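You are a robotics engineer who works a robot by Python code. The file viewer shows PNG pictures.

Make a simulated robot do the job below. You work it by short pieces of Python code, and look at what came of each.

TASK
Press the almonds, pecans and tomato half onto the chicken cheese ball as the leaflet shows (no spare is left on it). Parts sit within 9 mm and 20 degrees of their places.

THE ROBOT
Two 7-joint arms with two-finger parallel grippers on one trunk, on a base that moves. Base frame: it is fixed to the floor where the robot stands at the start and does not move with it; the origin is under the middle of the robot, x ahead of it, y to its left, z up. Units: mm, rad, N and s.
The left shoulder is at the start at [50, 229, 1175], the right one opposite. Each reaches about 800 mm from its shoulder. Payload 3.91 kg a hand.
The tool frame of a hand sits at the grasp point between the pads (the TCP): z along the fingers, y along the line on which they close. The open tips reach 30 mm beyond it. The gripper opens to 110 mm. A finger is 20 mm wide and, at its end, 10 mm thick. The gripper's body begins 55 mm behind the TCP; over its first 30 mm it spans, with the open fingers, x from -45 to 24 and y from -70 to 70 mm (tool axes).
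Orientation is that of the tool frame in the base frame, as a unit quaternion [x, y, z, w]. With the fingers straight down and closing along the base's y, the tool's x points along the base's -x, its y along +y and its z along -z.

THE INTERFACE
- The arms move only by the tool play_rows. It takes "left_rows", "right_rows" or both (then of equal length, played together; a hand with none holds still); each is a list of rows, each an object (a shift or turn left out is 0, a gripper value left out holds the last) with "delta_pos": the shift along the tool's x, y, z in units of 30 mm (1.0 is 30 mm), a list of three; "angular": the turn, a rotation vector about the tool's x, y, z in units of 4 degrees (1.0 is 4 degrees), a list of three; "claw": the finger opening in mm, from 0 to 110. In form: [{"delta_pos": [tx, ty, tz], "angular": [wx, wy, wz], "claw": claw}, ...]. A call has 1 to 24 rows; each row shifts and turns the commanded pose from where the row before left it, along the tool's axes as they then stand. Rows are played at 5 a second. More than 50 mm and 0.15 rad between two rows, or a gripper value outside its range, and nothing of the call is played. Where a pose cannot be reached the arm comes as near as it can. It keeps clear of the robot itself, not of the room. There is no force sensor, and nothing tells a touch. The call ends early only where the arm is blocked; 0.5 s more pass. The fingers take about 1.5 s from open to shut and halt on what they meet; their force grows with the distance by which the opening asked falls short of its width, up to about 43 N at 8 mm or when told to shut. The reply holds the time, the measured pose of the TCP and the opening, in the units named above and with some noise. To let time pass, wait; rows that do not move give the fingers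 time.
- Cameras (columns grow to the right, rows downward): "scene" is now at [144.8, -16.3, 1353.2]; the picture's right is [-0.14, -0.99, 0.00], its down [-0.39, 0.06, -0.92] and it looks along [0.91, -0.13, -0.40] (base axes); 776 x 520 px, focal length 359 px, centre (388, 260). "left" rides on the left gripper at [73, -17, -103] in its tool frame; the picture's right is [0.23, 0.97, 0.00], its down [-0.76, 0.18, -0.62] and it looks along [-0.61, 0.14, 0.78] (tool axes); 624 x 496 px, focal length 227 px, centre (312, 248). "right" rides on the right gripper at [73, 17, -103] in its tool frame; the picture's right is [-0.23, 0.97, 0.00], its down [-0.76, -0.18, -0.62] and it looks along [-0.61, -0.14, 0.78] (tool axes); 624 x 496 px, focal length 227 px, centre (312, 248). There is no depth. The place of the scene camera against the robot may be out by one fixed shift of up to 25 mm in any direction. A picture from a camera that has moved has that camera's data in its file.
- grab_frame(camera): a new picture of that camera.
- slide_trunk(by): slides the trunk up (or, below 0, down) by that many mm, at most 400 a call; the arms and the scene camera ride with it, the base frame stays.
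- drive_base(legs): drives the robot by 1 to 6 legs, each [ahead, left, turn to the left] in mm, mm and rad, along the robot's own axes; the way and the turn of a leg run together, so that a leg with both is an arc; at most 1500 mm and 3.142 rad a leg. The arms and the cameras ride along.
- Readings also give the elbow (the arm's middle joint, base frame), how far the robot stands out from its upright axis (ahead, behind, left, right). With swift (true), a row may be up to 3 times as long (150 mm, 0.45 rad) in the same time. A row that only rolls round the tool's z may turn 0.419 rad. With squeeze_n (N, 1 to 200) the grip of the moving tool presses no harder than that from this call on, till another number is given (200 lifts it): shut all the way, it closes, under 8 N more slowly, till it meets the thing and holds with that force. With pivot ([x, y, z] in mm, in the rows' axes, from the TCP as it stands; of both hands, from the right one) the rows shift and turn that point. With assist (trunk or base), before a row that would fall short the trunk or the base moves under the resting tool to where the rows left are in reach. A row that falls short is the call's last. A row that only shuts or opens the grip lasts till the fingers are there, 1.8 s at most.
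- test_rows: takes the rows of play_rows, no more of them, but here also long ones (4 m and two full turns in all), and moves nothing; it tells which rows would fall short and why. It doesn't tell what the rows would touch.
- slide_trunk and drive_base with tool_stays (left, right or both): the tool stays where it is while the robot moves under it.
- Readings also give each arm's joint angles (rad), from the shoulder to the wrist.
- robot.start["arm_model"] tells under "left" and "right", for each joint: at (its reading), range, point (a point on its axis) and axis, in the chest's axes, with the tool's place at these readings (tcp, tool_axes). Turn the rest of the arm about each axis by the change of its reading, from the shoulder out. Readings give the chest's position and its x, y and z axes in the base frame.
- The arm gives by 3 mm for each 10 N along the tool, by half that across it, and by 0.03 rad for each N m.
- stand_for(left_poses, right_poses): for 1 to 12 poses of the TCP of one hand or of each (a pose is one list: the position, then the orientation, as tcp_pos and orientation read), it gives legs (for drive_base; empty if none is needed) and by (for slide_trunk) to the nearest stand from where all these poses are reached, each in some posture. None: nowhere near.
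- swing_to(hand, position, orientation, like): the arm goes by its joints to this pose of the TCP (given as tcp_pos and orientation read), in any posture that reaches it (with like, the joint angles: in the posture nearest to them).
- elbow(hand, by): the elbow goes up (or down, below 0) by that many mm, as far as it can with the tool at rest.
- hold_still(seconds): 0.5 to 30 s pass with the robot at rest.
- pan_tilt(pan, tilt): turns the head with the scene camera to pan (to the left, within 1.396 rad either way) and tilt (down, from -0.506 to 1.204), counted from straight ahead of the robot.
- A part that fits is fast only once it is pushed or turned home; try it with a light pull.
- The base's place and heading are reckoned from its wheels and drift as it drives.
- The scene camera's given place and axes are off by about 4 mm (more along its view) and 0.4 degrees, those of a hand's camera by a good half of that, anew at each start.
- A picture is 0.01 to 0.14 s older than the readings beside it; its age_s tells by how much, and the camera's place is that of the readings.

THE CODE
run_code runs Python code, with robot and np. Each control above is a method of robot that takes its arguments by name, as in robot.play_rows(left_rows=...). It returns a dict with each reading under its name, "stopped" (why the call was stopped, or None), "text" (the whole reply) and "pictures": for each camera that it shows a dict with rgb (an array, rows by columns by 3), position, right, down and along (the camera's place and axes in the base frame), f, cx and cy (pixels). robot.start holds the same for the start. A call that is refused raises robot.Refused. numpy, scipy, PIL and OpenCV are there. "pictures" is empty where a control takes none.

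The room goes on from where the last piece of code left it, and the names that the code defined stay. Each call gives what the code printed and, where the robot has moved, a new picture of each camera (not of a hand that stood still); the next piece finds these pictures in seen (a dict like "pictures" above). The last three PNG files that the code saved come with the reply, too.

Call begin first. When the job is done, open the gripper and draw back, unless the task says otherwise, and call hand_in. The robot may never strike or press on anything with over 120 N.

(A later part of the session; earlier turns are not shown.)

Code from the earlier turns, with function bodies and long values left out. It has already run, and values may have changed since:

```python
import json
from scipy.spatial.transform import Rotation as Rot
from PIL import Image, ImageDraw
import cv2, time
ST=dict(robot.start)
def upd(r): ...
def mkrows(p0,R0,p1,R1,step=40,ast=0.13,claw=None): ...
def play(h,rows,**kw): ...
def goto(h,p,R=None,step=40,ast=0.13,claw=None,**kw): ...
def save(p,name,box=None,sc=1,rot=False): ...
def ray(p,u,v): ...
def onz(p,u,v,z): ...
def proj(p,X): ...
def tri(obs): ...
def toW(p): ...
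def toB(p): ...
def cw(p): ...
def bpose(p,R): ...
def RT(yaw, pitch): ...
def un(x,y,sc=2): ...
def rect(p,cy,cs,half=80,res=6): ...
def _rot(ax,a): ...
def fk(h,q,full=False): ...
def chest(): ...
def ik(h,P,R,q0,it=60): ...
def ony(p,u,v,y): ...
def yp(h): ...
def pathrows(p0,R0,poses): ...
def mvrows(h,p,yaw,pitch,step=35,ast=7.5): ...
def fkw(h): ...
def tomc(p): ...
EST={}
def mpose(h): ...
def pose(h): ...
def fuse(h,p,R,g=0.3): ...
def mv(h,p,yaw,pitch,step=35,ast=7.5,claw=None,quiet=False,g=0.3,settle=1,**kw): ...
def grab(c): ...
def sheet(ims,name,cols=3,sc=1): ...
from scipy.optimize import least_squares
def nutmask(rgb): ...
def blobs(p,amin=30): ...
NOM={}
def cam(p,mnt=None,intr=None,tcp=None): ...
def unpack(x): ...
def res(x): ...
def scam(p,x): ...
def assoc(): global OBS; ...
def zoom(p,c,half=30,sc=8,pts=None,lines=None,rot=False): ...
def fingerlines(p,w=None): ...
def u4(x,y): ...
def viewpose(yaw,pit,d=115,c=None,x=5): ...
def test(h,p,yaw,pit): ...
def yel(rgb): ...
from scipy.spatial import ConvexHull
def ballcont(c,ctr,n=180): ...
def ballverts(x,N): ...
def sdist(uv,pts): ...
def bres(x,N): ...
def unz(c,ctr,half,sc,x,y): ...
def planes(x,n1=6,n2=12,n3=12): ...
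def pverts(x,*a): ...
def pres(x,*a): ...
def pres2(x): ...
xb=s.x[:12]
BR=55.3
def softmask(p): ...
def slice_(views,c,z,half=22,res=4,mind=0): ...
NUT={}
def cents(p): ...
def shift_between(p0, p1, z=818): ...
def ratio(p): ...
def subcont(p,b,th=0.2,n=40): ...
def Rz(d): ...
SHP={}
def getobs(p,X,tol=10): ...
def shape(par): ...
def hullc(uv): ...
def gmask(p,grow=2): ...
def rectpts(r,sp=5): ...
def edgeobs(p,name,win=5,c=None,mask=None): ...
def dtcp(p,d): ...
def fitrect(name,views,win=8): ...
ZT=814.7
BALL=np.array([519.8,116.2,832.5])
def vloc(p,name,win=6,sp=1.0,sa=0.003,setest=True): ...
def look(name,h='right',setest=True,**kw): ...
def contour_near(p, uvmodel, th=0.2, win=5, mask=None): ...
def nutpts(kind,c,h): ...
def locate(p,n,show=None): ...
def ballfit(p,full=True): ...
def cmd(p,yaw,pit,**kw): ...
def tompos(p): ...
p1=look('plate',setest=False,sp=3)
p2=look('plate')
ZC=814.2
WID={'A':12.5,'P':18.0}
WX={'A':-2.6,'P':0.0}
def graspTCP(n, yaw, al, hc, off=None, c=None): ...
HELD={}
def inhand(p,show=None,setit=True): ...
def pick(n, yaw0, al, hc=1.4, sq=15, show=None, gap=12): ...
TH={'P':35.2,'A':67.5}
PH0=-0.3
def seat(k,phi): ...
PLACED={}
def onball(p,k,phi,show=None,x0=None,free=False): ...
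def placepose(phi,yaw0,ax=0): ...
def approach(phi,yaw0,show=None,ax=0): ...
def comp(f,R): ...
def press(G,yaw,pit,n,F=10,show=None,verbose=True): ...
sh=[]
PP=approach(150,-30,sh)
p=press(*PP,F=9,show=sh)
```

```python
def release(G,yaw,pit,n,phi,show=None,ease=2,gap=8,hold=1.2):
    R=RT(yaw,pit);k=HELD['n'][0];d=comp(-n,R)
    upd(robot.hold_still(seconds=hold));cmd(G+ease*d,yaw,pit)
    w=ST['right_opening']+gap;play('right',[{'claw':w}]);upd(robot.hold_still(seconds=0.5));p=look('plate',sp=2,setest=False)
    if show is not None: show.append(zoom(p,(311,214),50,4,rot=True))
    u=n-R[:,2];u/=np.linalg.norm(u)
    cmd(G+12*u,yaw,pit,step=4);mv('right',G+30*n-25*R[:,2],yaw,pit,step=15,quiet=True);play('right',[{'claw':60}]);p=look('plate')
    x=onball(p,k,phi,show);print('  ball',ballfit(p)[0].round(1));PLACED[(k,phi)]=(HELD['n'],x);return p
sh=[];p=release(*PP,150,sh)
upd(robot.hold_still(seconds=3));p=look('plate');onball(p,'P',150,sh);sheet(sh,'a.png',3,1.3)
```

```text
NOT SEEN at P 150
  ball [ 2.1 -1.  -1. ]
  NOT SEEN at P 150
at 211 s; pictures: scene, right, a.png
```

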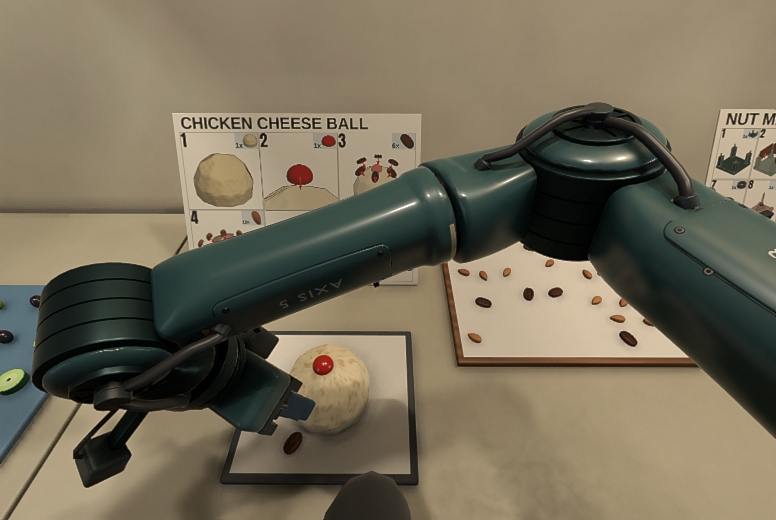

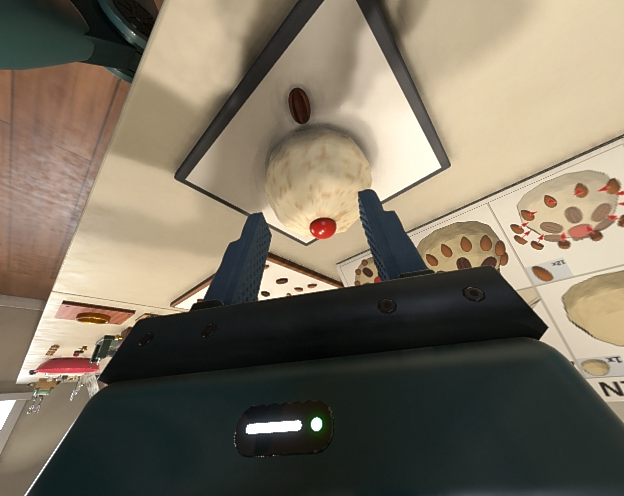

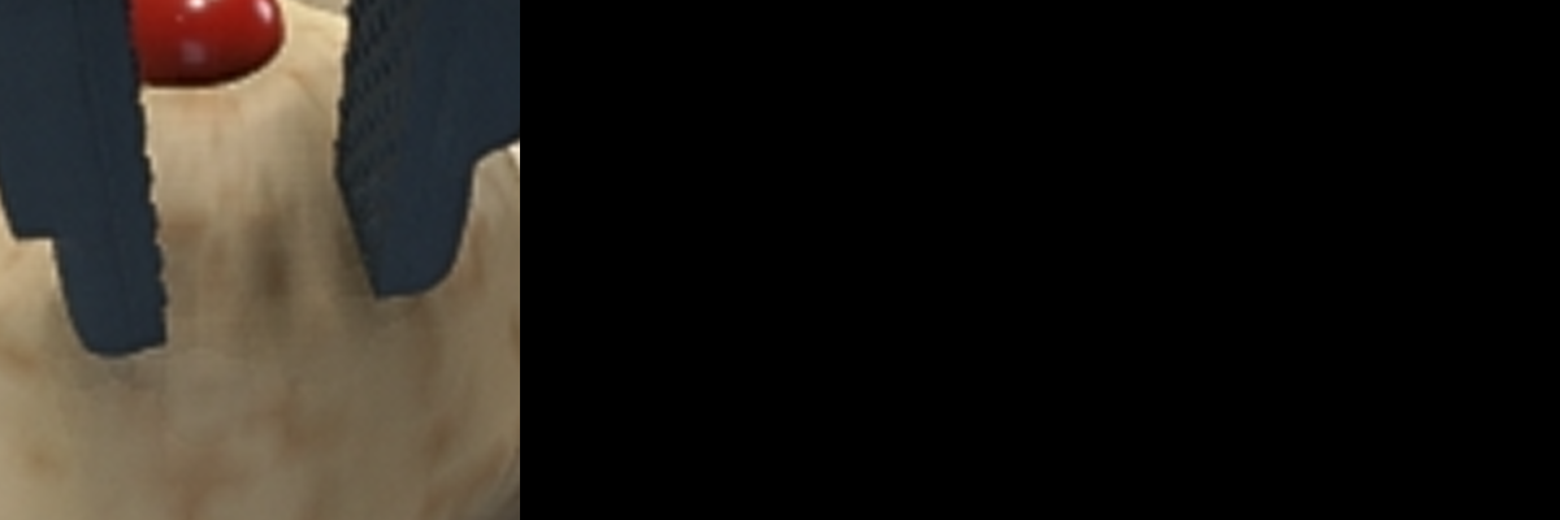

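```python
save(zoom(p,(300,105),30,10,rot=True),'b.png')
def nudge(dy=2.5,forces=(1,),show=None):
    p=look('plate');t0=tompos(p)
    mv('right',[t0[0],t0[1]+dy,940],0,0,claw=40,quiet=True,step=15);p=look('plate')
    cmd([t0[0],t0[1]+dy,921],0,0,step=6);p=look('plate');t0=tompos(p);print('before',t0.round(2),'hand',p['tcp'][0].round(2))
    for f in forces:
        play('right',[{'claw':0}],squeeze_n=f);upd(robot.hold_still(seconds=1.5));p=look('plate',setest=False);t1=tompos(p)
        print('force',f,'open',ST['right_opening'],'tomato moved',(t1-t0).round(2),'hand',p['tcp'][0].round(2))
        if np.linalg.norm(t1-t0)>1: break
    play('right',[{'claw':40}]);cmd(pose('right')[0]+[0,0,25],0,0,step=8)
mv('right',[515,116,965],0,0,quiet=True)
nudge(2.5,(1,2,4))
```

```text
before [520.36 116.04] hand [520.38 119.12 920.66]
force 1 open 25.6 tomato moved [0.32 3.07] hand [520.22 119.49 920.93]
at 220 s; pictures: scene, right, b.png
```

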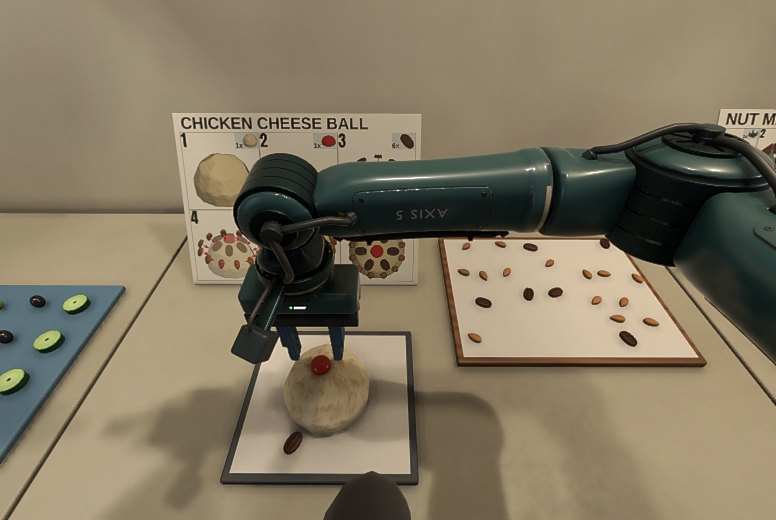

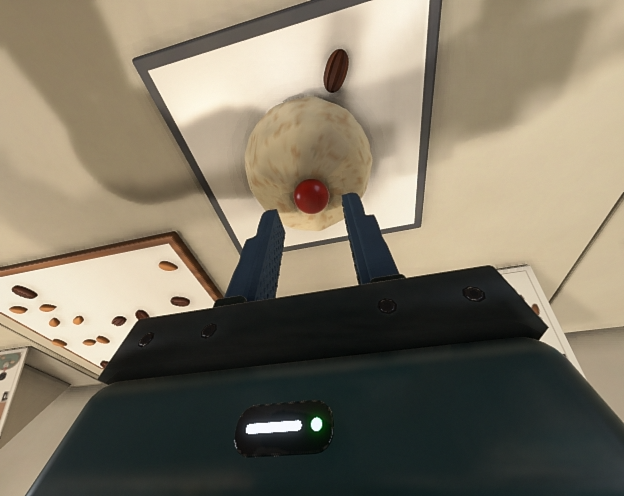

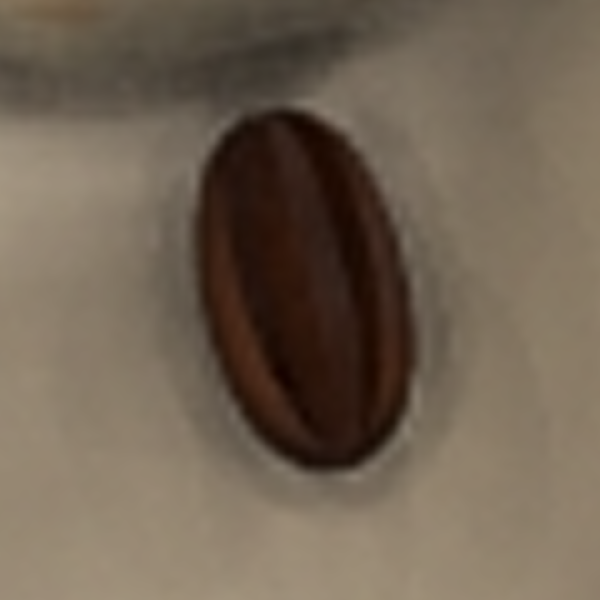

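```python
def tippress(F,hold=2):
    p=look('plate');t0=tompos(p)
    mv('right',[t0[0],t0[1],945],0,0,quiet=True);play('right',[{'claw':0}],squeeze_n=20);p=look('plate')
    cmd([t0[0],t0[1],934],0,0,step=6);p=look('plate');log=[]
    for z in np.r_[932,931,930,np.arange(928.5,930.5-0.3*F-0.01,-1.5),930.5-0.3*F]:
        cmd([t0[0],t0[1],z],0,0);p=look('plate',setest=False,sp=8,win=12);log.append((z,p['tcp'][0][2]))
    upd(robot.hold_still(seconds=hold));p=look('plate',setest=False,sp=8,win=12);log.append((z,p['tcp'][0][2]))
    print(' '.join('%.1f/%.2f'%l for l in log),'chest',toW(ST['chest position']).round(1))
    cmd([t0[0],t0[1],945],0,0,step=3);play('right',[{'claw':40}]);p=look('plate');print('after',tompos(p).round(2),'was',t0.round(2))
nudge(-3.2,(1,))
tippress(12)
nudge(1.8,(1,2,4))
```

```text
before [520.57 119.29] hand [520.52 115.43 920.68]
force 1 open 25.2 tomato moved [-0.25 -3.94] hand [520.59 115.69 920.78]
right at [520.5 115.5 931.7] err [ 0.2 -0.1  4.7] ang 0.53 open 0.0 q [ 1.46  0.05 -1.62  1.63 -1.69  1.52 -1.54] cz 1172.8
right at [520.5 115.5 931.6] err [ 0.2 -0.1  4.7] ang 0.53 open 0.0 q [ 1.46  0.05 -1.62  1.63 -1.69  1.52 -1.54] cz 1173.7
932.0/932.31 931.0/931.23 930.0/930.75 928.5/930.69 927.0/930.62 926.9/930.58 926.9/930.60 chest [ 146.6   38.  1173.7]
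after [520.23 115.78] was [520.33 115.65]
before [520.04 115.87] hand [520.28 117.98 920.34]
force 1 open 28.4 tomato moved [0.1  0.82] hand [520.35 117.27 920.23]
force 2 open 24.7 tomato moved [0.09 1.43] hand [520.43 117.74 920.37]
at 251 s; pictures: scene
```

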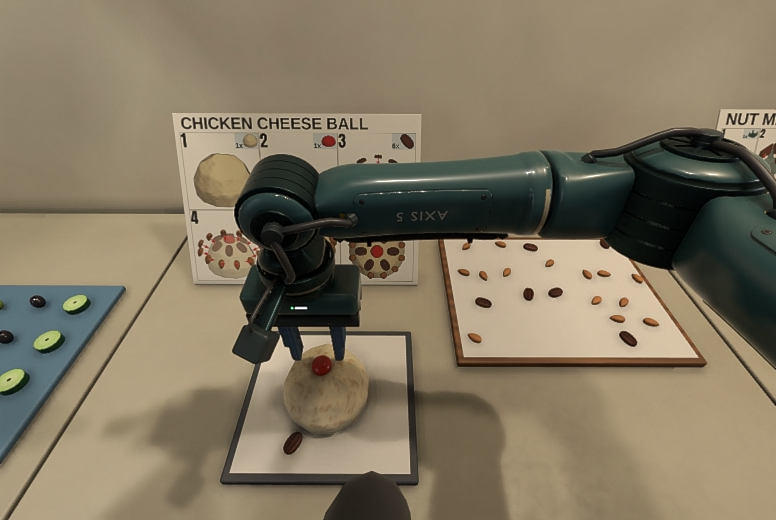

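```python
mv('right',[519.8,116.2,965],0,0,claw=70,quiet=True);p=look('plate');print(tompos(p),ballfit(p),p['d'])
mv('right',viewpose(-90,0,125,c=np.array([520,116,850.])),-90,0,quiet=True);p1=look('plate');print(tompos(p1),ballfit(p1),p1['d'])
def ballov(p,half=80,sc=4):
    c=cam(p);V=pverts(xb)+(BALL-[xb[0],xb[1],832.5]);uv=proj(c,V);H=ConvexHull(uv);return zoom(p,proj(c,BALL+[0,0,20]),half,sc,lines=[uv[np.r_[H.vertices,H.vertices[0]]]],rot=True)
sheet([ballov(p),ballov(p1)],'a.png',2)
```

```text
[520.046 117.552] (array([ 0.087,  1.64 , -0.032]), 102) [ 0.023 -0.219 -0.023  0.001 -0.001  0.004]
[519.652 117.785] (array([0.085, 1.845, 0.056]), 120) [ 0.051  0.132 -0.314 -0.    -0.002  0.001]
at 254 s; pictures: scene, right, a.png
```

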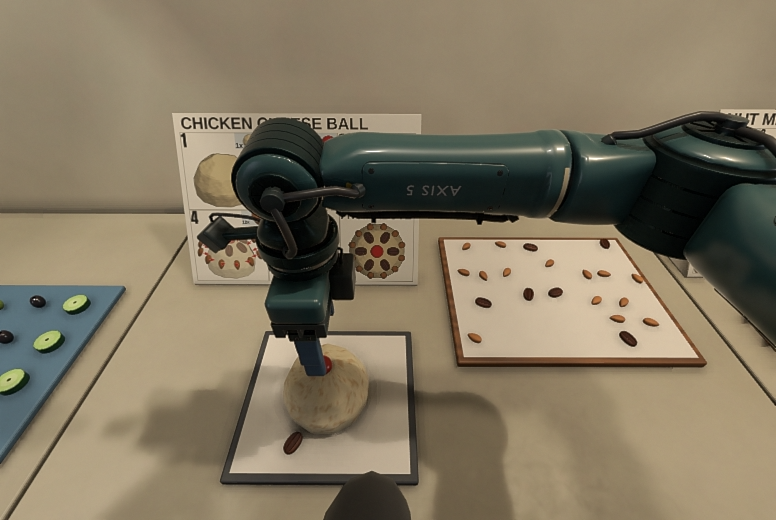

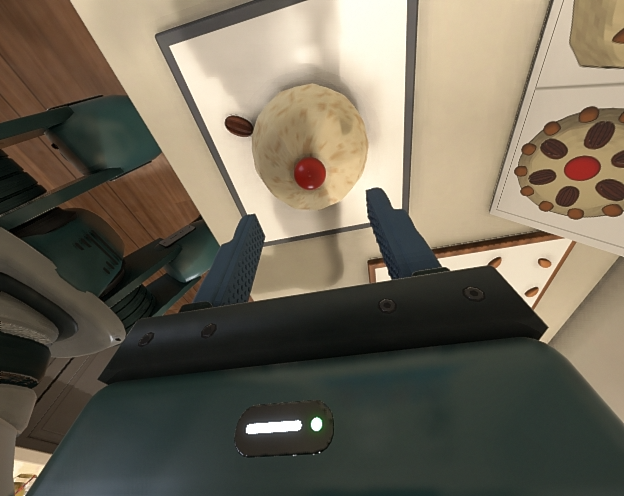

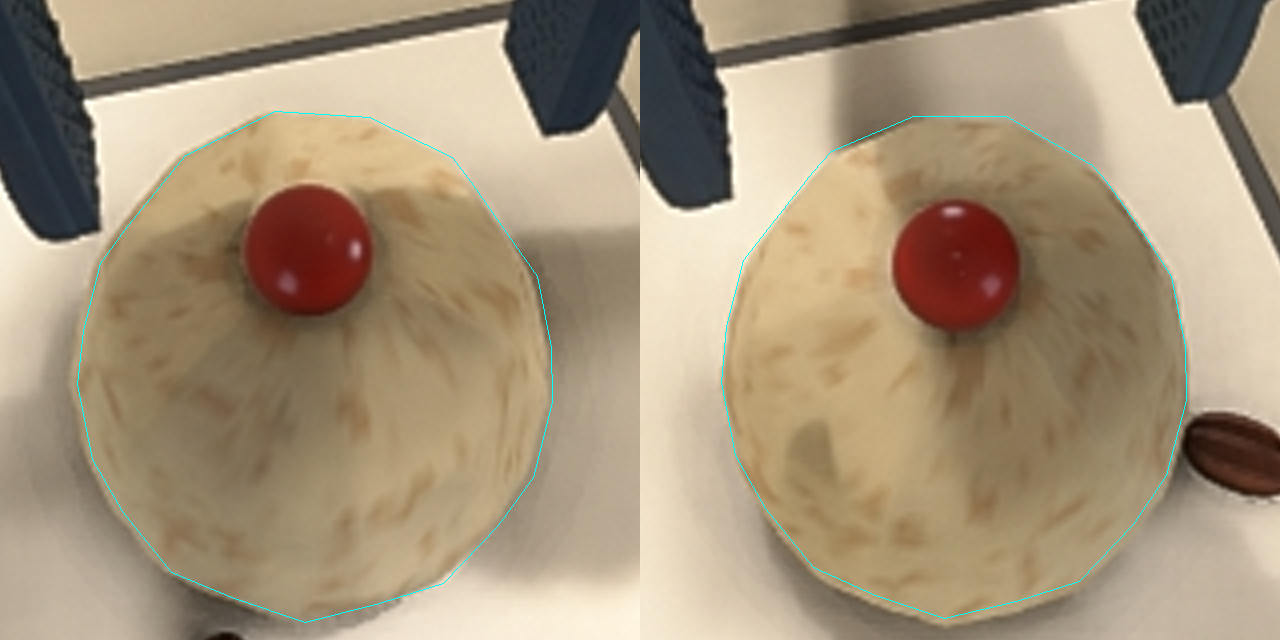

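```python
import os
fs=sorted(os.listdir('.'));print(len(fs),fs[-30:])
```

```text
10 ['.link', '.mark', '.new', '.shown', 'a.png', 'b.png', 'c.png', 'now.json', 'pics', 'printed.txt']
at 254 s; pictures: none, as the robot has not moved
```

```python
fs=sorted(os.listdir('pics'));print(len(fs),fs[-40:])
```

```text
512 ['393_right.json', '393_right.png', '395_right.json', '395_right.png', '397_right.json', '397_right.png', '399_right.json', '399_right.png', '401_right.json', '401_right.png', '403_right.json', '403_right.png', '406_right.json', '406_right.png', '407_right.json', '407_right.png', '409_right.json', '409_right.png', '411_right.json', '411_right.png', '414_right.json', '414_right.png', '417_right.json', '417_right.png', '420_left.json', '420_left.png', '420_right.json', '420_right.png', '420_scene.json', '420_scene.png', '422_right.json', '422_right.png', '424_right.json', '424_right.png', '425_left.json', '425_left.png', '425_right.json', '425_right.png', '425_scene.json', '425_scene.png']
at 254 s; pictures: none, as the robot has not moved
```

```python
ids=sorted(int(f.split('_')[0]) for f in fs if f.endswith('_right.png'))
print(open('pics/%d_right.json'%ids[-1]).read())
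def loadpic(i):
    j=json.load(open('pics/%03d_right.json'%i));p=dict(j);p['rgb']=np.array(Image.open('pics/%03d_right.png'%i).convert('RGB'))
    for k in('position','right','down','along'):p[k]=np.array(p[k])
    q=cw(p);q['h']='right';q['open']=30;t,Rm=NOM['right'];R=np.stack([q['right'],q['down'],q['along']],1)@Rm.T;R=Rot.from_matrix(R).as_matrix();q['tcp']=(q['position']-R@t,R);return q
for i in ids[-62:]:
    try:
        p=loadpic(i)
        if abs(p['tcp'][1][2,2]+1)>0.01 or abs(p['tcp'][0][1]-116)>20: continue
        vloc(p,'plate',setest=False,sp=2);b,nb=ballfit(p,full=False);t=tompos(p)
        print(i,p['tcp'][0].round(1),'ball',b[:2].round(1),nb,'tom',(t-BALL[:2]).round(1))
    except Exception as e: print(i,e)
```

```text
{"position": [830.7, 49.6, 1077.7], "right": [0.8339, -0.552, 0.0021], "down": [-0.4318, -0.6499, 0.6254], "along": [-0.3439, -0.5223, -0.7803], "f": 227.1, "cx": 312.0, "cy": 248.0, "age_s": 0.026}
283 [519.8 116.6 920.6] ball [-0.1  0.2] 56 tom [0.7 0.4]
285 [519.9 116.6 920.6] ball [-0.1  0.3] 58 tom [0.8 0.4]
287 [519.9 116.6 920.6] ball [-0.   0.2] 60 tom [0.8 0.4]
289 [519.9 116.6 920.6] ball [-0.   0.2] 67 tom [0.9 0.4]
291 [519.9 116.6 920.6] ball [0.  0.3] 65 tom [0.7 0.4]
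293 [519.9 116.5 920.7] ball [0.  0.3] 61 tom [0.9 0.2]
295 [519.8 116.6 921.9] ball [-0.1  0.3] 60 tom [1.2 0.3]
296 [519.8 116.6 921.9] ball [0.  0.2] 54 tom [1.3 0.2]
303 [519.5 116.2 920.7] ball [-0.   0.2] 58 tom [0.4 0.1]
305 [519.3 116.4 919.6] ball [-0.   0.3] 61 tom [ 0.5 -0.1]
308 [520.3 116.6 975.2] ball [0.  0.3] 90 tom [ 0.4 -0.1]
309 [520.3 116.6 975.2] ball [-0.   0.2] 85 tom [ 0.4 -0.1]
363 [515.1 115.8 965.1] ball [0.  0.2] 68 tom [ 0.4 -0.1]
365 [519.4 118.  939.9] ball [0.  0.3] 63 tom [ 0.5 -0.1]
367 [520.3 119.5 920.6] ball [-0.1  0.4] 63 tom [0.4 1.1]
370 [520.1 119.4 920.9] ball [-0.  1.] 63 tom [0.6 3.2]
373 [520.  119.5 946.2] ball [0.  0.8] 67 tom [0.7 2.7]
374 [520.  119.5 946.2] ball [0.  0.9] 66 tom [0.7 2.6]
376 [520.2 115.2 940.4] ball [0.1 0.8] 69 tom [0.6 2.6]
378 [520.7 115.4 920.7] ball [-0.  1.] 69 tom [1.1 2.5]
381 [520.6 115.7 920.8] ball [0.1 0.6] 60 tom [ 0.4 -0.4]
384 [520.7 115.9 945.4] ball [0.1 0.7] 70 tom [ 0.4 -0.6]
387 [519.6 115.1 945.4] ball [0.1 0.5] 55 tom [-0.1 -0.6]
389 [520.8 116.4 933.3] ball [0.  0.7] 58 tom [-0.4 -0.1]
391 [520.4 114.9 932.3] ball [0.  0.6] 51 tom [-0.1 -0.4]
393 [520.5 115.3 931.2] ball [0.2 0.6] 55 tom [-0.2 -0.2]
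395 [520.5 115.5 930.7] ball [0.1 0.6] 53 tom [-0.2 -0.1]
397 [520.5 115.2 930.7] ball [0.  0.7] 53 tom [-0.2 -0.2]
399 [520.5 115.2 930.6] ball [0.1 0.6] 55 tom [-0.2 -0.2]
401 [520.4 115.2 930.6] ball [0.1 0.6] 58 tom [-0.2 -0.2]
403 [520.4 115.3 930.6] ball [0.1 0.6] 49 tom [-0.2 -0. ]
406 [520.8 115.5 945.6] ball [0.1 0.5] 70 tom [ 0.4 -0.8]
407 [520.8 115.5 945.6] ball [0.2 0.5] 69 tom [ 0.4 -0.8]
409 [520.2 117.  940.2] ball [0.1 0.7] 71 tom [ 0.4 -0.6]
411 [520.4 117.9 920.3] ball [0.  0.8] 64 tom [0.3 0.4]
414 [520.4 117.3 920.2] ball [0. 1.] 61 tom [0.3 0.2]
417 [520.4 118.  920.4] ball [0.1 1.7] 63 tom [0.3 1.6]
420 [520.7 118.1 945.1] ball [0.  1.9] 77 tom [0.2 1.5]
422 [519.7 116.3 964.8] ball [0.1 1.8] 78 tom [0.2 1.5]
424 [519.8 111.9 974.3] ball [0. 2.] 101 tom [-0.2  1.6]
425 [519.8 111.9 974.3] ball [0.  1.9] 100 tom [-0.3  1.9]
at 254 s; pictures: none, as the robot has not moved
```

```python
b,_=ballfit(p1,full=False);BALL=BALL+[b[0],b[1],0];print(BALL)
def tomz(p,xy):
    c=cam(p);S=shape(SHP['T']);x=np.r_[xy,888.2]
    for win in(7,4):
        u=contour_near(p,proj(c,S+x),win=win)
        x=least_squares(lambda x:np.r_[sdist(proj(c,S+x),u),(x[0]-xy[0])*10],x,loss='soft_l1',f_scale=0.5).x
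    return x
def lightpull(sq=1,lift=4):
    p=look('plate');t0=tompos(p)
    mv('right',[t0[0],t0[1],936],0,0,claw=40,quiet=True,step=15);p=look('plate');t0=tompos(p)
    cmd([t0[0],t0[1],920.5],0,0,step=6);p=look('plate');cmd([t0[0],t0[1],919.8],0,0);p=look('plate');print('hand',p['tcp'][0].round(2),'tom',t0.round(2))
    play('right',[{'claw':0}],squeeze_n=sq);upd(robot.hold_still(seconds=1.0));p=look('plate');a=tomz(p,t0);P0_=p['tcp'][0].copy();print('open',ST['right_opening'],a.round(2))
    for k in range(1,lift+1):
        cmd(P0_+[0,0,k],0,0);p=look('plate',setest=False,sp=2);b=tomz(p,t0);print('  hand up',(p['tcp'][0]-P0_).round(2),'tomato up',(b-a)[2].round(2),'open',ST['right_opening'])
    return t0,P0_,(b-a)[2]
mv('right',[519.8,117.8,965],0,0,claw=40,quiet=True)
tippress(5)
t0,Pg,up=lightpull()
```

```text
[519.881 118.032 832.5  ]
932.0/932.10 931.0/931.24 930.0/930.76 929.0/930.72 929.0/930.72 chest [ 148.2   39.3 1172.5]
after [520.1  117.61] was [520.04 117.82]
hand [519.78 117.31 919.65] tom [520.11 117.73]
open 25.1 [520.08 117.18 888.94]
  hand up [-0.07  0.21  0.98] tomato up 0.53 open 25.1
  hand up [-0.09  0.19  2.06] tomato up 1.46 open 25.1
  hand up [-0.09  0.25  3.06] tomato up 2.47 open 25.1
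  hand up [-0.11  0.32  4.08] tomato up 3.34 open 25.1
at 275 s; pictures: scene, right
```

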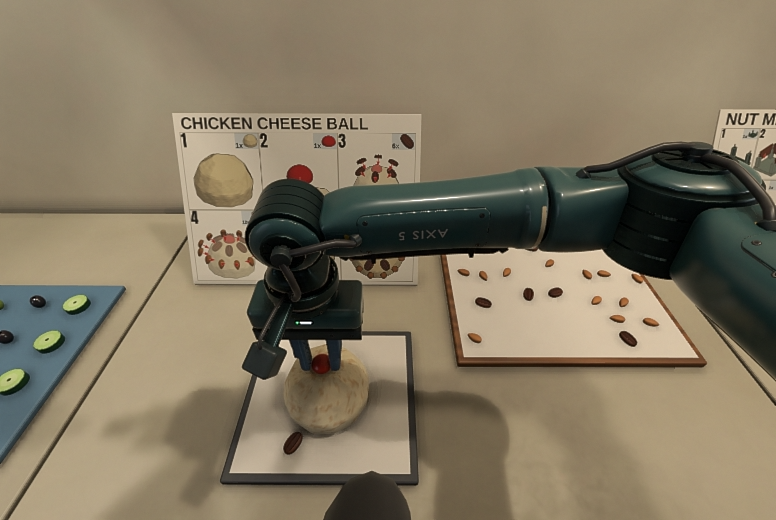

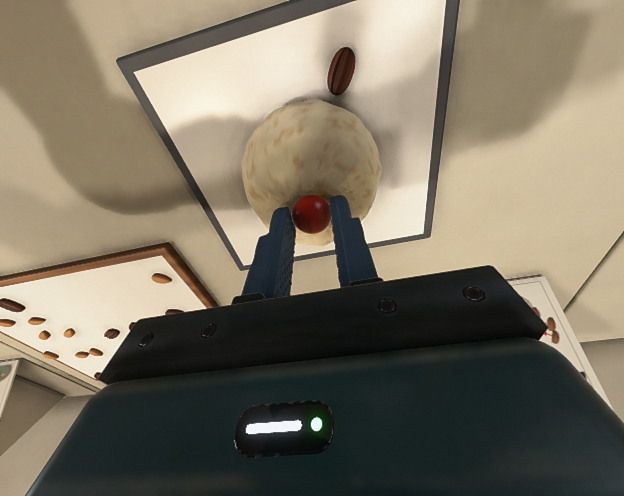

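```python
cmd([519.6,118.0,Pg[2]+2],0,0);p=look('plate');print(p['tcp'][0],tompos(p))
cmd([519.6,118.0,Pg[2]+0.4],0,0);play('right',[{'claw':40}]);cmd([519.6,118,940],0,0,step=7)
tippress(13)
mv('right',[500,130,965],-30,0,claw=60,quiet=True);p=look('plate');print(tompos(p)-BALL[:2],ballfit(p,False))
for b in blobs(p): print(b['A'],onz(cam(p),*b['c'],816).round(1))
```

```text
[519.695 117.621 921.778] [521.205 116.939]
right at [519.7 118.3 930.5] err [-0.2  1.   3.9] ang 0.49 open 0.0 q [ 1.47  0.04 -1.63  1.63 -1.68  1.5  -1.55] cz 1171.3
932.0/932.01 931.0/930.85 930.0/930.73 928.5/930.66 927.0/930.61 926.6/930.58 926.6/930.58 chest [ 148.    38.7 1171.3]
after [520.15 117.36] was [519.86 117.32]
[ 0.027 -0.229] (array([-0.126, -0.242, -0.   ]), 70)
1745.5 [ 451.3 -603.5  816. ]
307.0 [1032.2  327.2  816. ]
100.5 [908.6 243.1 816. ]
150.0 [613.  -69.6 816. ]
317.0 [888.3 259.9 816. ]
187.0 [836.7 240.4 816. ]
186.5 [915.  351.7 816. ]
120.0 [788.8 326.2 816. ]
152.0 [791.9 358.5 816. ]
766.5 [551.3  91.6 816. ]
481.5 [453.7 155.6 816. ]
313.5 [337.7  69.  816. ]
at 290 s; pictures: scene, right
```

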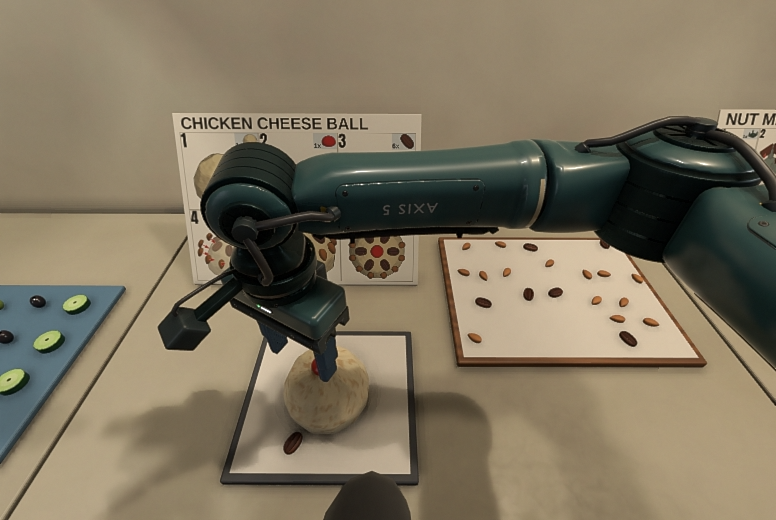

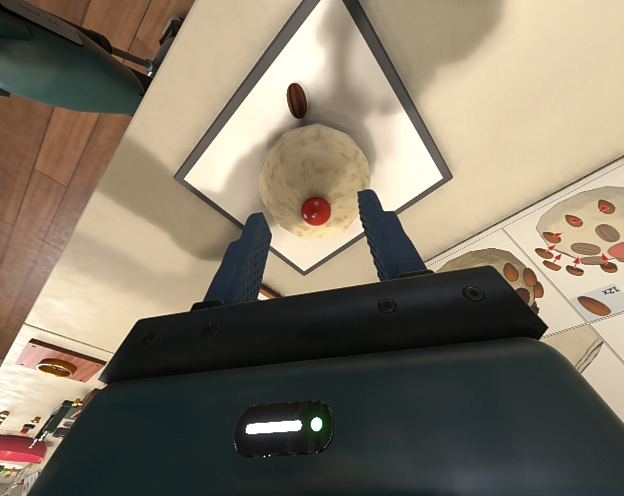

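```python
import inspect
SURF='tray'
def surf(s):
    global SURF,ZT,ZC
    SURF=s;ZT,ZC=(814.7,814.2) if s=='tray' else (812.4,811.9)
def pick(n,yaw0,al,hc=1.4,sq=15,show=None,gap=12,rel=180,off=None,wide=50,hov=45):
    # the tool's yaw is the nut's heading + rel (180: its tip on the camera's side; 90: gripped by its ends)
    k=n[0];per=180 if (k=='P' or al==0) else 360;Wd=WID[k] if rel%180==0 else SHP[k][0]
    def yw(): y=NUT[n]['h']+rel; return y+per*np.round((yaw0-y)/per)
    def gp(): return graspTCP(n,yw(),al,hc,off) if rel%180==0 else np.array([*NUT[n]['c'],ZC+hc+30])
    up=np.array([0,0,1.])
    mv('right',gp()+hov*up,yw(),-al,claw=wide,quiet=True,squeeze_n=sq);p=look(SURF);locate(p,n,show)
    mv('right',gp()+14*up,yw(),-al,step=16,quiet=True,g=0);p=look(SURF);locate(p,n)
    y=yw();G=gp()
    cmd(G+12*up,y,-al,claw=Wd+gap);play('right',[{'claw':Wd+gap}]);cmd(G+3*up,y,-al,step=5);p=look(SURF)
    for it in range(4):
        cmd(G,y,-al,step=5);p=look(SURF);e=p['tcp'][0]-G
        if abs(e[2])<0.45 and np.linalg.norm(e[:2])<1.0: break
    print('  at grasp err',e.round(2),'tries',it+1,'q',np.round(ST['right_joint angles'],2))
    play('right',[{'claw':0}],squeeze_n=sq);upd(robot.hold_still(seconds=0.5));p=look(SURF)
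    P,R=p['tcp'];h=NUT[n]['h'];h=y+90*np.round((h-y)/90)
    if k=='P': h=y+rel
    t=R.T@(np.array([*NUT[n]['c'],ZT])-P);t[1]=0
    HELD.clear();HELD.update(n=n,t=t,R=R.T@Rz(h),al=al,yaw=y,rel=(h-y)%360,hc=hc+(P-G)[2]);print('  gripped: open',ST['right_opening'],'corner height',HELD['hc'].round(2))
    inhand(p,show)
    cmd(G+6*up,y,-al,step=3);mv('right',G+hov*up,y,-al,step=14,quiet=True);p=look(SURF);inhand(p,show)
    return p
def putdown(c,yaw,show=None,gap=12):
    n=HELD['n'];al=HELD['al'];R=RT(yaw,-al);G=np.array([*c,ZT])-R@HELD['t'];up=np.array([0,0,1.])
    mv('right',G+40*up,yaw,-al,quiet=True);look(SURF);mv('right',G+8*up,yaw,-al,step=14,quiet=True,g=0);look(SURF)
    cmd(G+2.5*up,yaw,-al,step=4);look(SURF);cmd(G+0.2*up,yaw,-al);p=look(SURF);print('  set down err',(p['tcp'][0]-G).round(1))
    play('right',[{'claw':ST['right_opening']+gap}]);cmd(G+12*up,yaw,-al,step=5);mv('right',G+40*up,yaw,-al,step=15,quiet=True);play('right',[{'claw':50}])
    NUT[n]=dict(c=np.array(c,float),h=yaw+HELD['rel']);p=look(SURF);locate(p,n,show)
surf('plate');NUT['P3']=dict(c=np.array([453.7,155.6]),h=150.);sh=[]
locate(p,'P3',sh)
mv('right',[440,162,930],-30,10,quiet=True)
p=pick('P3',-30,-10,show=sh,off=8,hov=50);sheet(sh,'a.png',4)
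```

```text
P3 at [454.2 155.1 150.9] changed [ 0.5 -0.5] 0.9 pts 48 rms 0.2 | hand corr [-0.1  0.6 -0.7] 161
  P3 at [454.6 154.6 149.9] changed [ 0.3 -0.5] -0.9 pts 48 rms 0.22 | hand corr [ 0.1 -0.3 -0.1] 116
  P3 at [454.6 154.8 149.8] changed [-0.   0.2] -0.1 pts 48 rms 0.28 | hand corr [ 0.1  0.1 -0.5] 107
  at grasp err [-0.33  0.4  -0.27] tries 1 q [ 1.37 -0.2  -1.87  1.62 -1.91  1.45 -0.72]
  gripped: open 16.4 corner height 0.96
  in hand: shift [-0.1  0.3  0.1] turn [ 0.4  4.1 -1.3] pts 30 open 16.4
  in hand: shift [ 0.3 -0.   0.1] turn [ 0.5  3.2 -0.6] pts 29 open 16.4
at 300 s; pictures: scene, right, a.png
```

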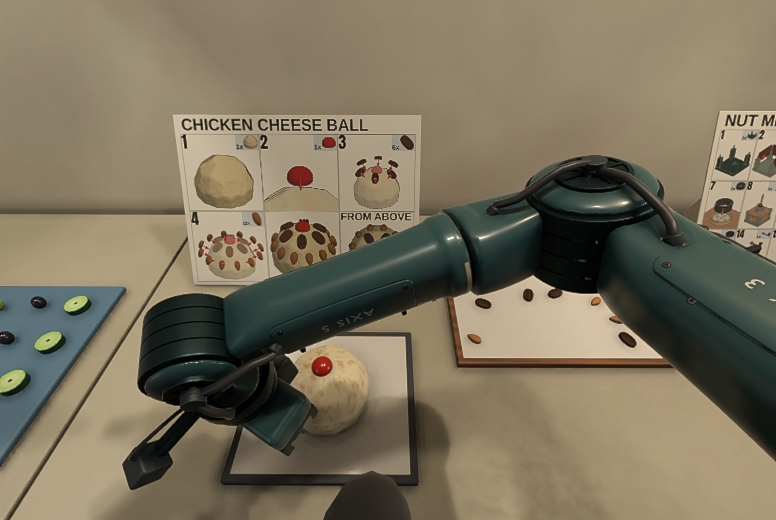

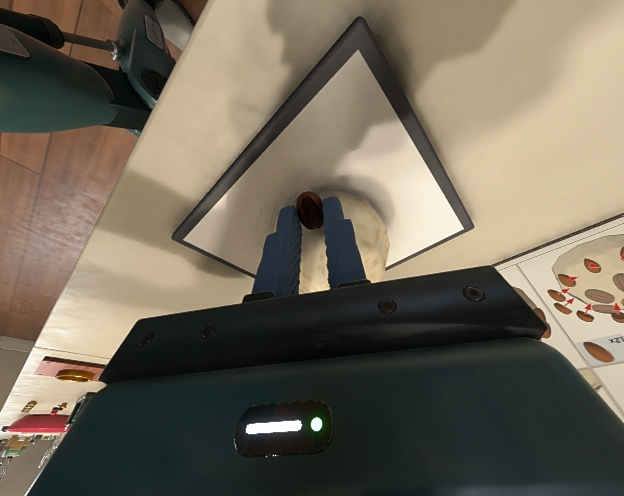

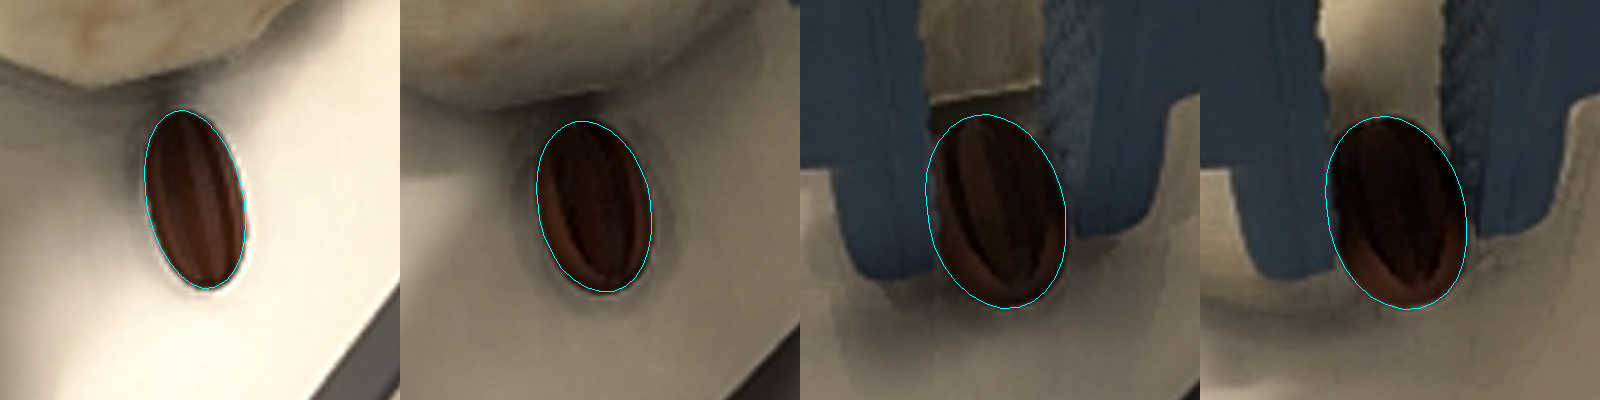

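```python
mv('right',[440,162,975],-30,10,quiet=True);mv('right',[590,-120,975],-60,10,quiet=True)
surf('tray');sh=[]
putdown([625,-200],-90,sh)
mv('right',[625,-200,900],0,0,quiet=True)
p=pick('P3',0,0,hc=2.2,sq=8,show=sh,rel=270,wide=60);sheet(sh,'a.png',4);print(HELD)
```

```text
set down err [-0.1  0.   0.6]
  P3 at [ 624.8 -199.4   88.8] changed [-0.2  0.6] -1.2 pts 48 rms 0.29 | hand corr [-0.3  0.  -0.9] 44
  P3 at [ 625.5 -199.    89.1] changed [0.7 0.4] 0.3 pts 48 rms 0.21 | hand corr [ 0.4 -0.9 -0.6] 98
  P3 at [ 625.5 -199.    89.5] changed [-0. -0.] 0.4 pts 48 rms 0.19 | hand corr [-0.7 -0.2  0.5] 92
  at grasp err [ 0.15 -0.03  0.33] tries 1 q [ 1.36  0.8  -1.72  1.62 -1.74  1.28 -2.28]
  gripped: open 28.0 corner height 2.44
  in hand: shift [ 0.3 -0.2  0.9] turn [ 3.7 -4.6 -3.1] pts 40 open 28.0
  in hand: shift [ 0.1 -0.2 -0.1] turn [-1.6 11.9 11.7] pts 44 open 28.0
{'n': 'P3', 't': array([ 0.405, -0.326, 31.939]), 'R': array([[-0.002, -1.   , -0.001],
       [-1.   ,  0.002,  0.   ],
       [-0.   ,  0.001, -1.   ]]), 'al': 0, 'yaw': np.float64(-0.49229650390839197), 'rel': np.float64(270.0), 'hc': np.float64(2.4394160984679276), 'dyaw': np.float64(11.73806774878053)}
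at 322 s; pictures: scene, right, a.png
```

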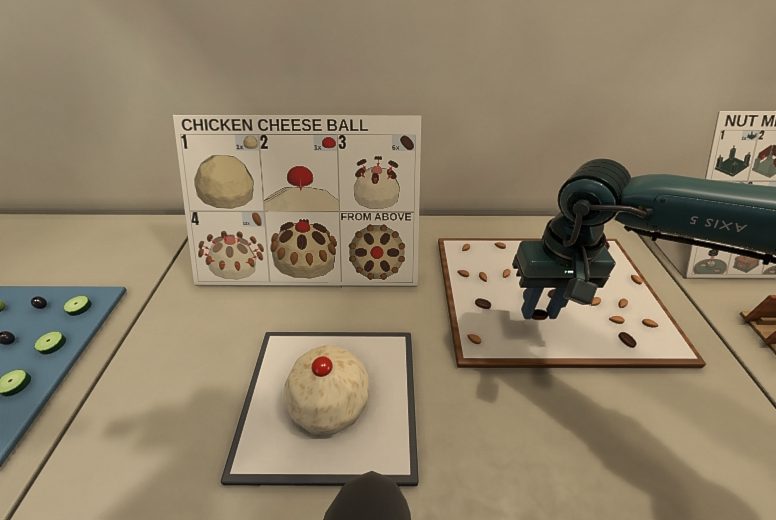

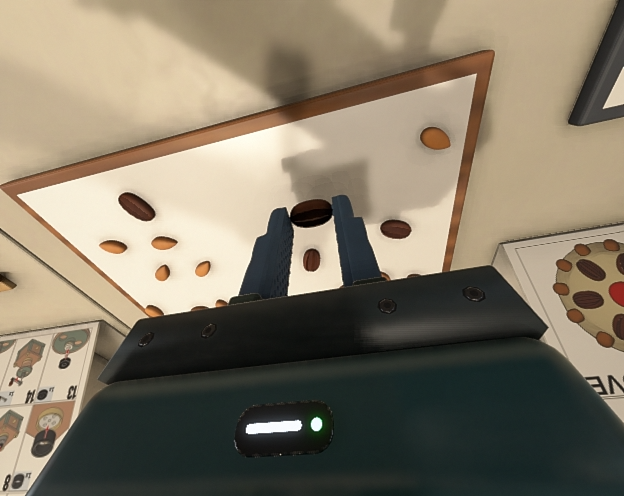

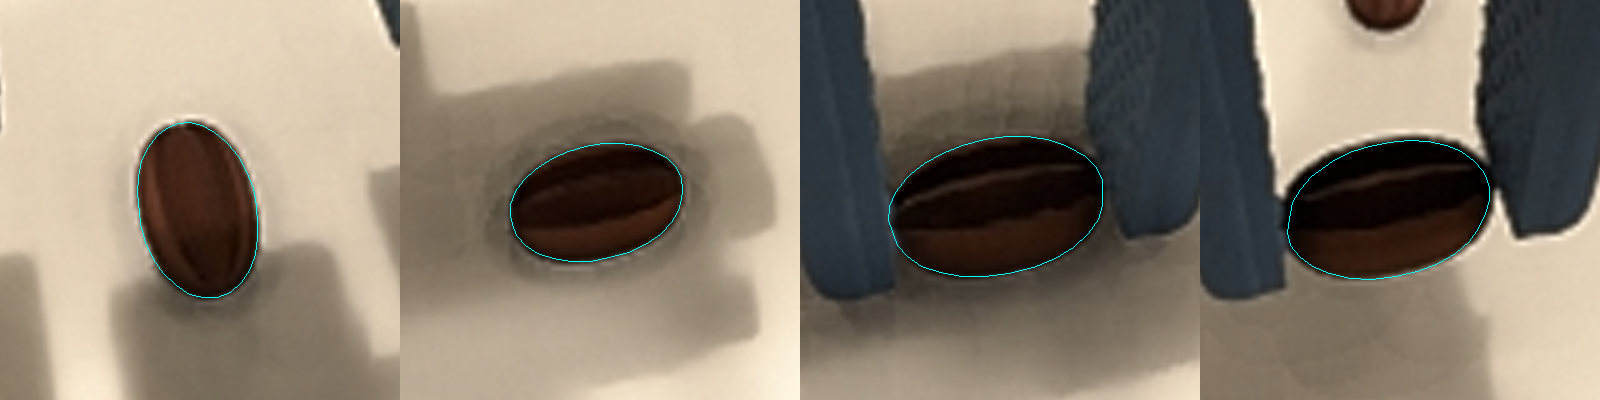

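```python
def go(p,R,step=30,ast=0.12,g=0,claw=None,h='right',**kw):
    p=np.array(p,float);p0,R0=pose(h);rows=mkrows(p0,R0,p,R,step,ast)+[{'delta_pos':[0,0,0]}]
    if claw is not None: rows[0]['claw']=float(claw)
    r=play(h,rows,**kw);e=mpose(h)[0]-p
    if g: fuse(h,p,R,g)
    else: EST[h]=(p,R)
    if np.linalg.norm(e)>10: print(r['text']);EST[h]=mpose(h);raise RuntimeError('fell short')
    return r
O,Rs=seat('P',270);n=Rs[:,2];a=Rs[:,0]
RL=np.stack([np.cross(-a,-n),-a,-n],1);print(RL)
GL=O+3.5*a-RL@np.array([0.4,0,31.94])
go([560,-40,960],RT(0,0),g=0.3);go(GL+40*n,RL,g=0.3);p=look('plate');print(ballfit(p,False),ST['right_joint angles'])
go(GL+12*n,RL,step=10);look('plate');go(GL+3*n,RL,step=5);p=look('plate');print((RL.T@(p['tcp'][0]-GL)).round(2))
sh=[zoom(p,(311,214),50,4,rot=True)]
def st(s):
    go(GL+s*n,RL);p=look('plate',setest=False,sp=3);print('cmd',s,'true',(Rs.T@(p['tcp'][0]-GL)).round(2),'open',ST['right_opening'],'ball',ballfit(p,False)[0][:2].round(1));return p
for s_ in (1.5,0.5,-0.8): p=st(s_)
sh.append(zoom(p,(311,214),50,4,rot=True));onball(p,'P',270,x0=[3.5,0,0])
upd(robot.hold_still(seconds=1))
play('right',[{'claw':32}]);upd(robot.hold_still(seconds=1));p=look('plate',setest=False,sp=3);print((Rs.T@(p['tcp'][0]-GL)).round(2),ST['right_opening'])
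onball(p,'P',270,sh,x0=[3.5,0,0]);sheet(sh,'a.png',3,1.4)
```

```text
[[-1.     0.004  0.003]
 [ 0.005  0.817  0.576]
 [ 0.     0.576 -0.817]]
(array([ 0.083, -0.492, -0.001]), 59) [1.26, 0.639, -1.515, 2.03, -1.721, 0.96, -1.789]
[-0.44  0.68 -3.33]
cmd 1.5 true [ 0.28 -0.4   1.54] open 28.0 ball [ 0.1 -0.3]
cmd 0.5 true [-0.4  -0.45  0.66] open 28.0 ball [ 0.3 -0.1]
cmd -0.8 true [-0.44 -0.42  0.67] open 28.0 ball [ 0.2 -0.1]
  seat P 270 offset (down, side, deg) [ 3.5  0.2 -0.1] pts 38 rms 0.5
[-0.23 -0.46 -1.07] 32.1
  seat P 270 offset (down, side, deg) [ 4.4  0.2 -2.4] pts 42 rms 0.72
at 331 s; pictures: scene, right, a.png
```

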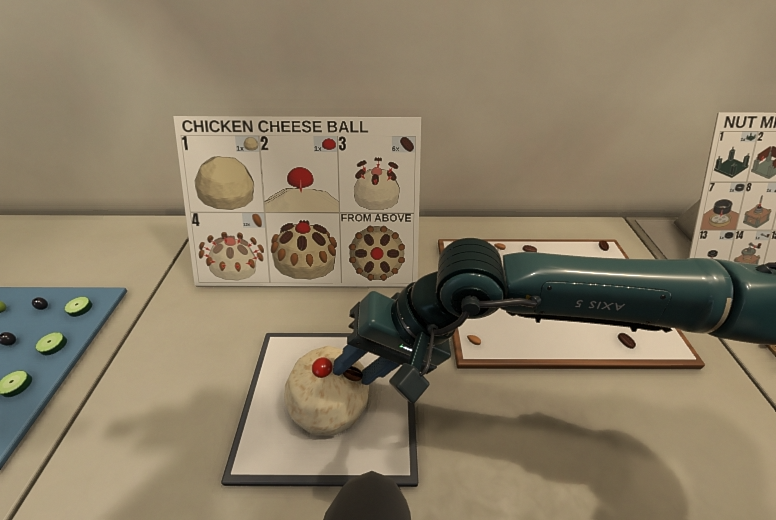

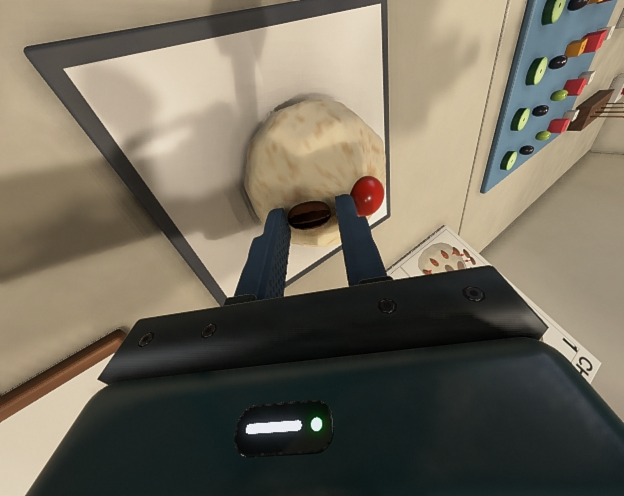

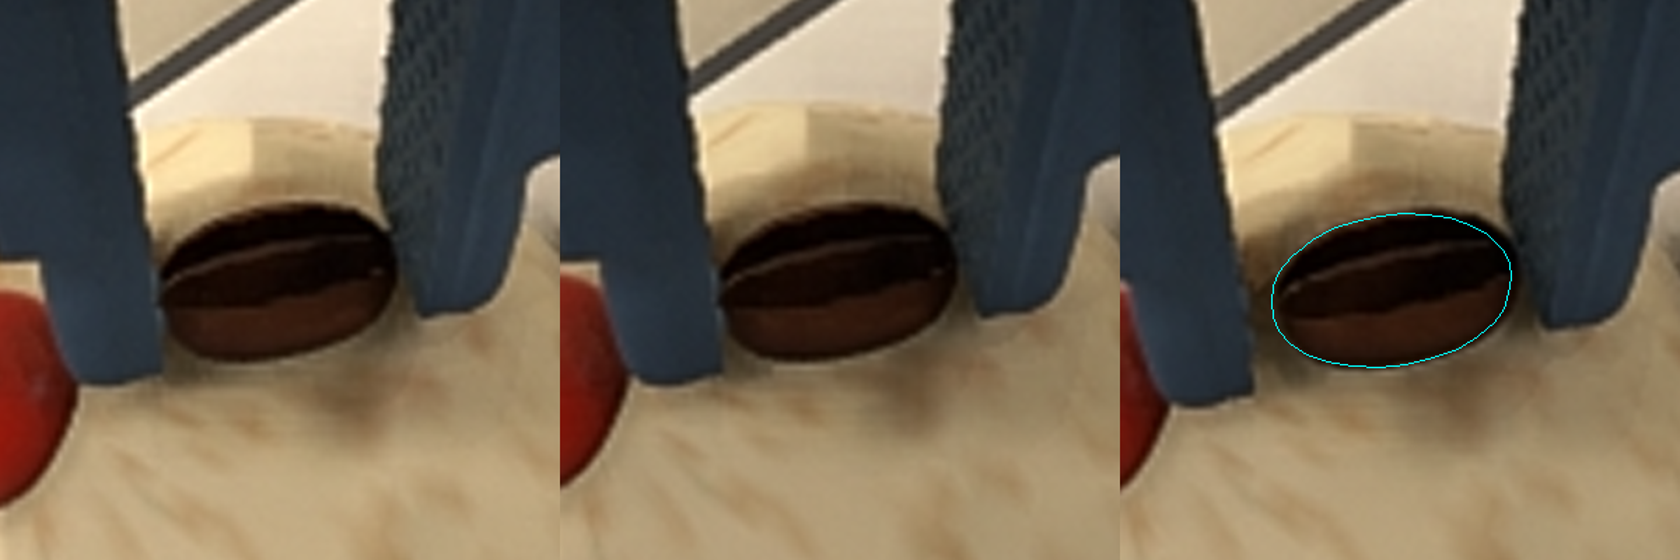

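```python
def darkc(p):
    # centroid of the pecan between the fingers, as a point on the seat plane
    im=p['rgb'].astype(float);m=((im[...,0]<105)&(im[...,0]>=im[...,2]-2)&((im[...,0]-im[...,1]>0.2*im[...,0])|(im.max(2)<22))).astype(np.uint8)
    m[:185]=0;m[245:]=0;m[:,:275]=0;m[:,345:]=0;m=cv2.morphologyEx(m,cv2.MORPH_OPEN,np.ones((3,3),np.uint8));m=cv2.morphologyEx(m,cv2.MORPH_CLOSE,np.ones((5,5),np.uint8))
    k,lab,s_,ce=cv2.connectedComponentsWithStats(m);c=ce[1+s_[1:,4].argmax()];o,d=ray(cam(p),*c);X=o+d*((O+4*n-o)@n)/(d@n);return (Rs.T@(X-O)).round(2),s_[1:,4].max()
print(darkc(p))
go(GL-0.5*n+1.5*a,RL);upd(robot.hold_still(seconds=1));p2=look('plate',setest=False,sp=3);print((Rs.T@(p2['tcp'][0]-GL)).round(2),darkc(p2))
sheet([zoom(q,(311,214),40,7,rot=True) for q in (p,p2)],'a.png',2)
```

```text
(array([ 3.75, -1.  ,  4.  ]), np.int32(1177))
[ 1.42 -0.33  0.08] (array([ 5.48, -0.99,  4.  ]), np.int32(1129))
at 333 s; pictures: scene, a.png
```

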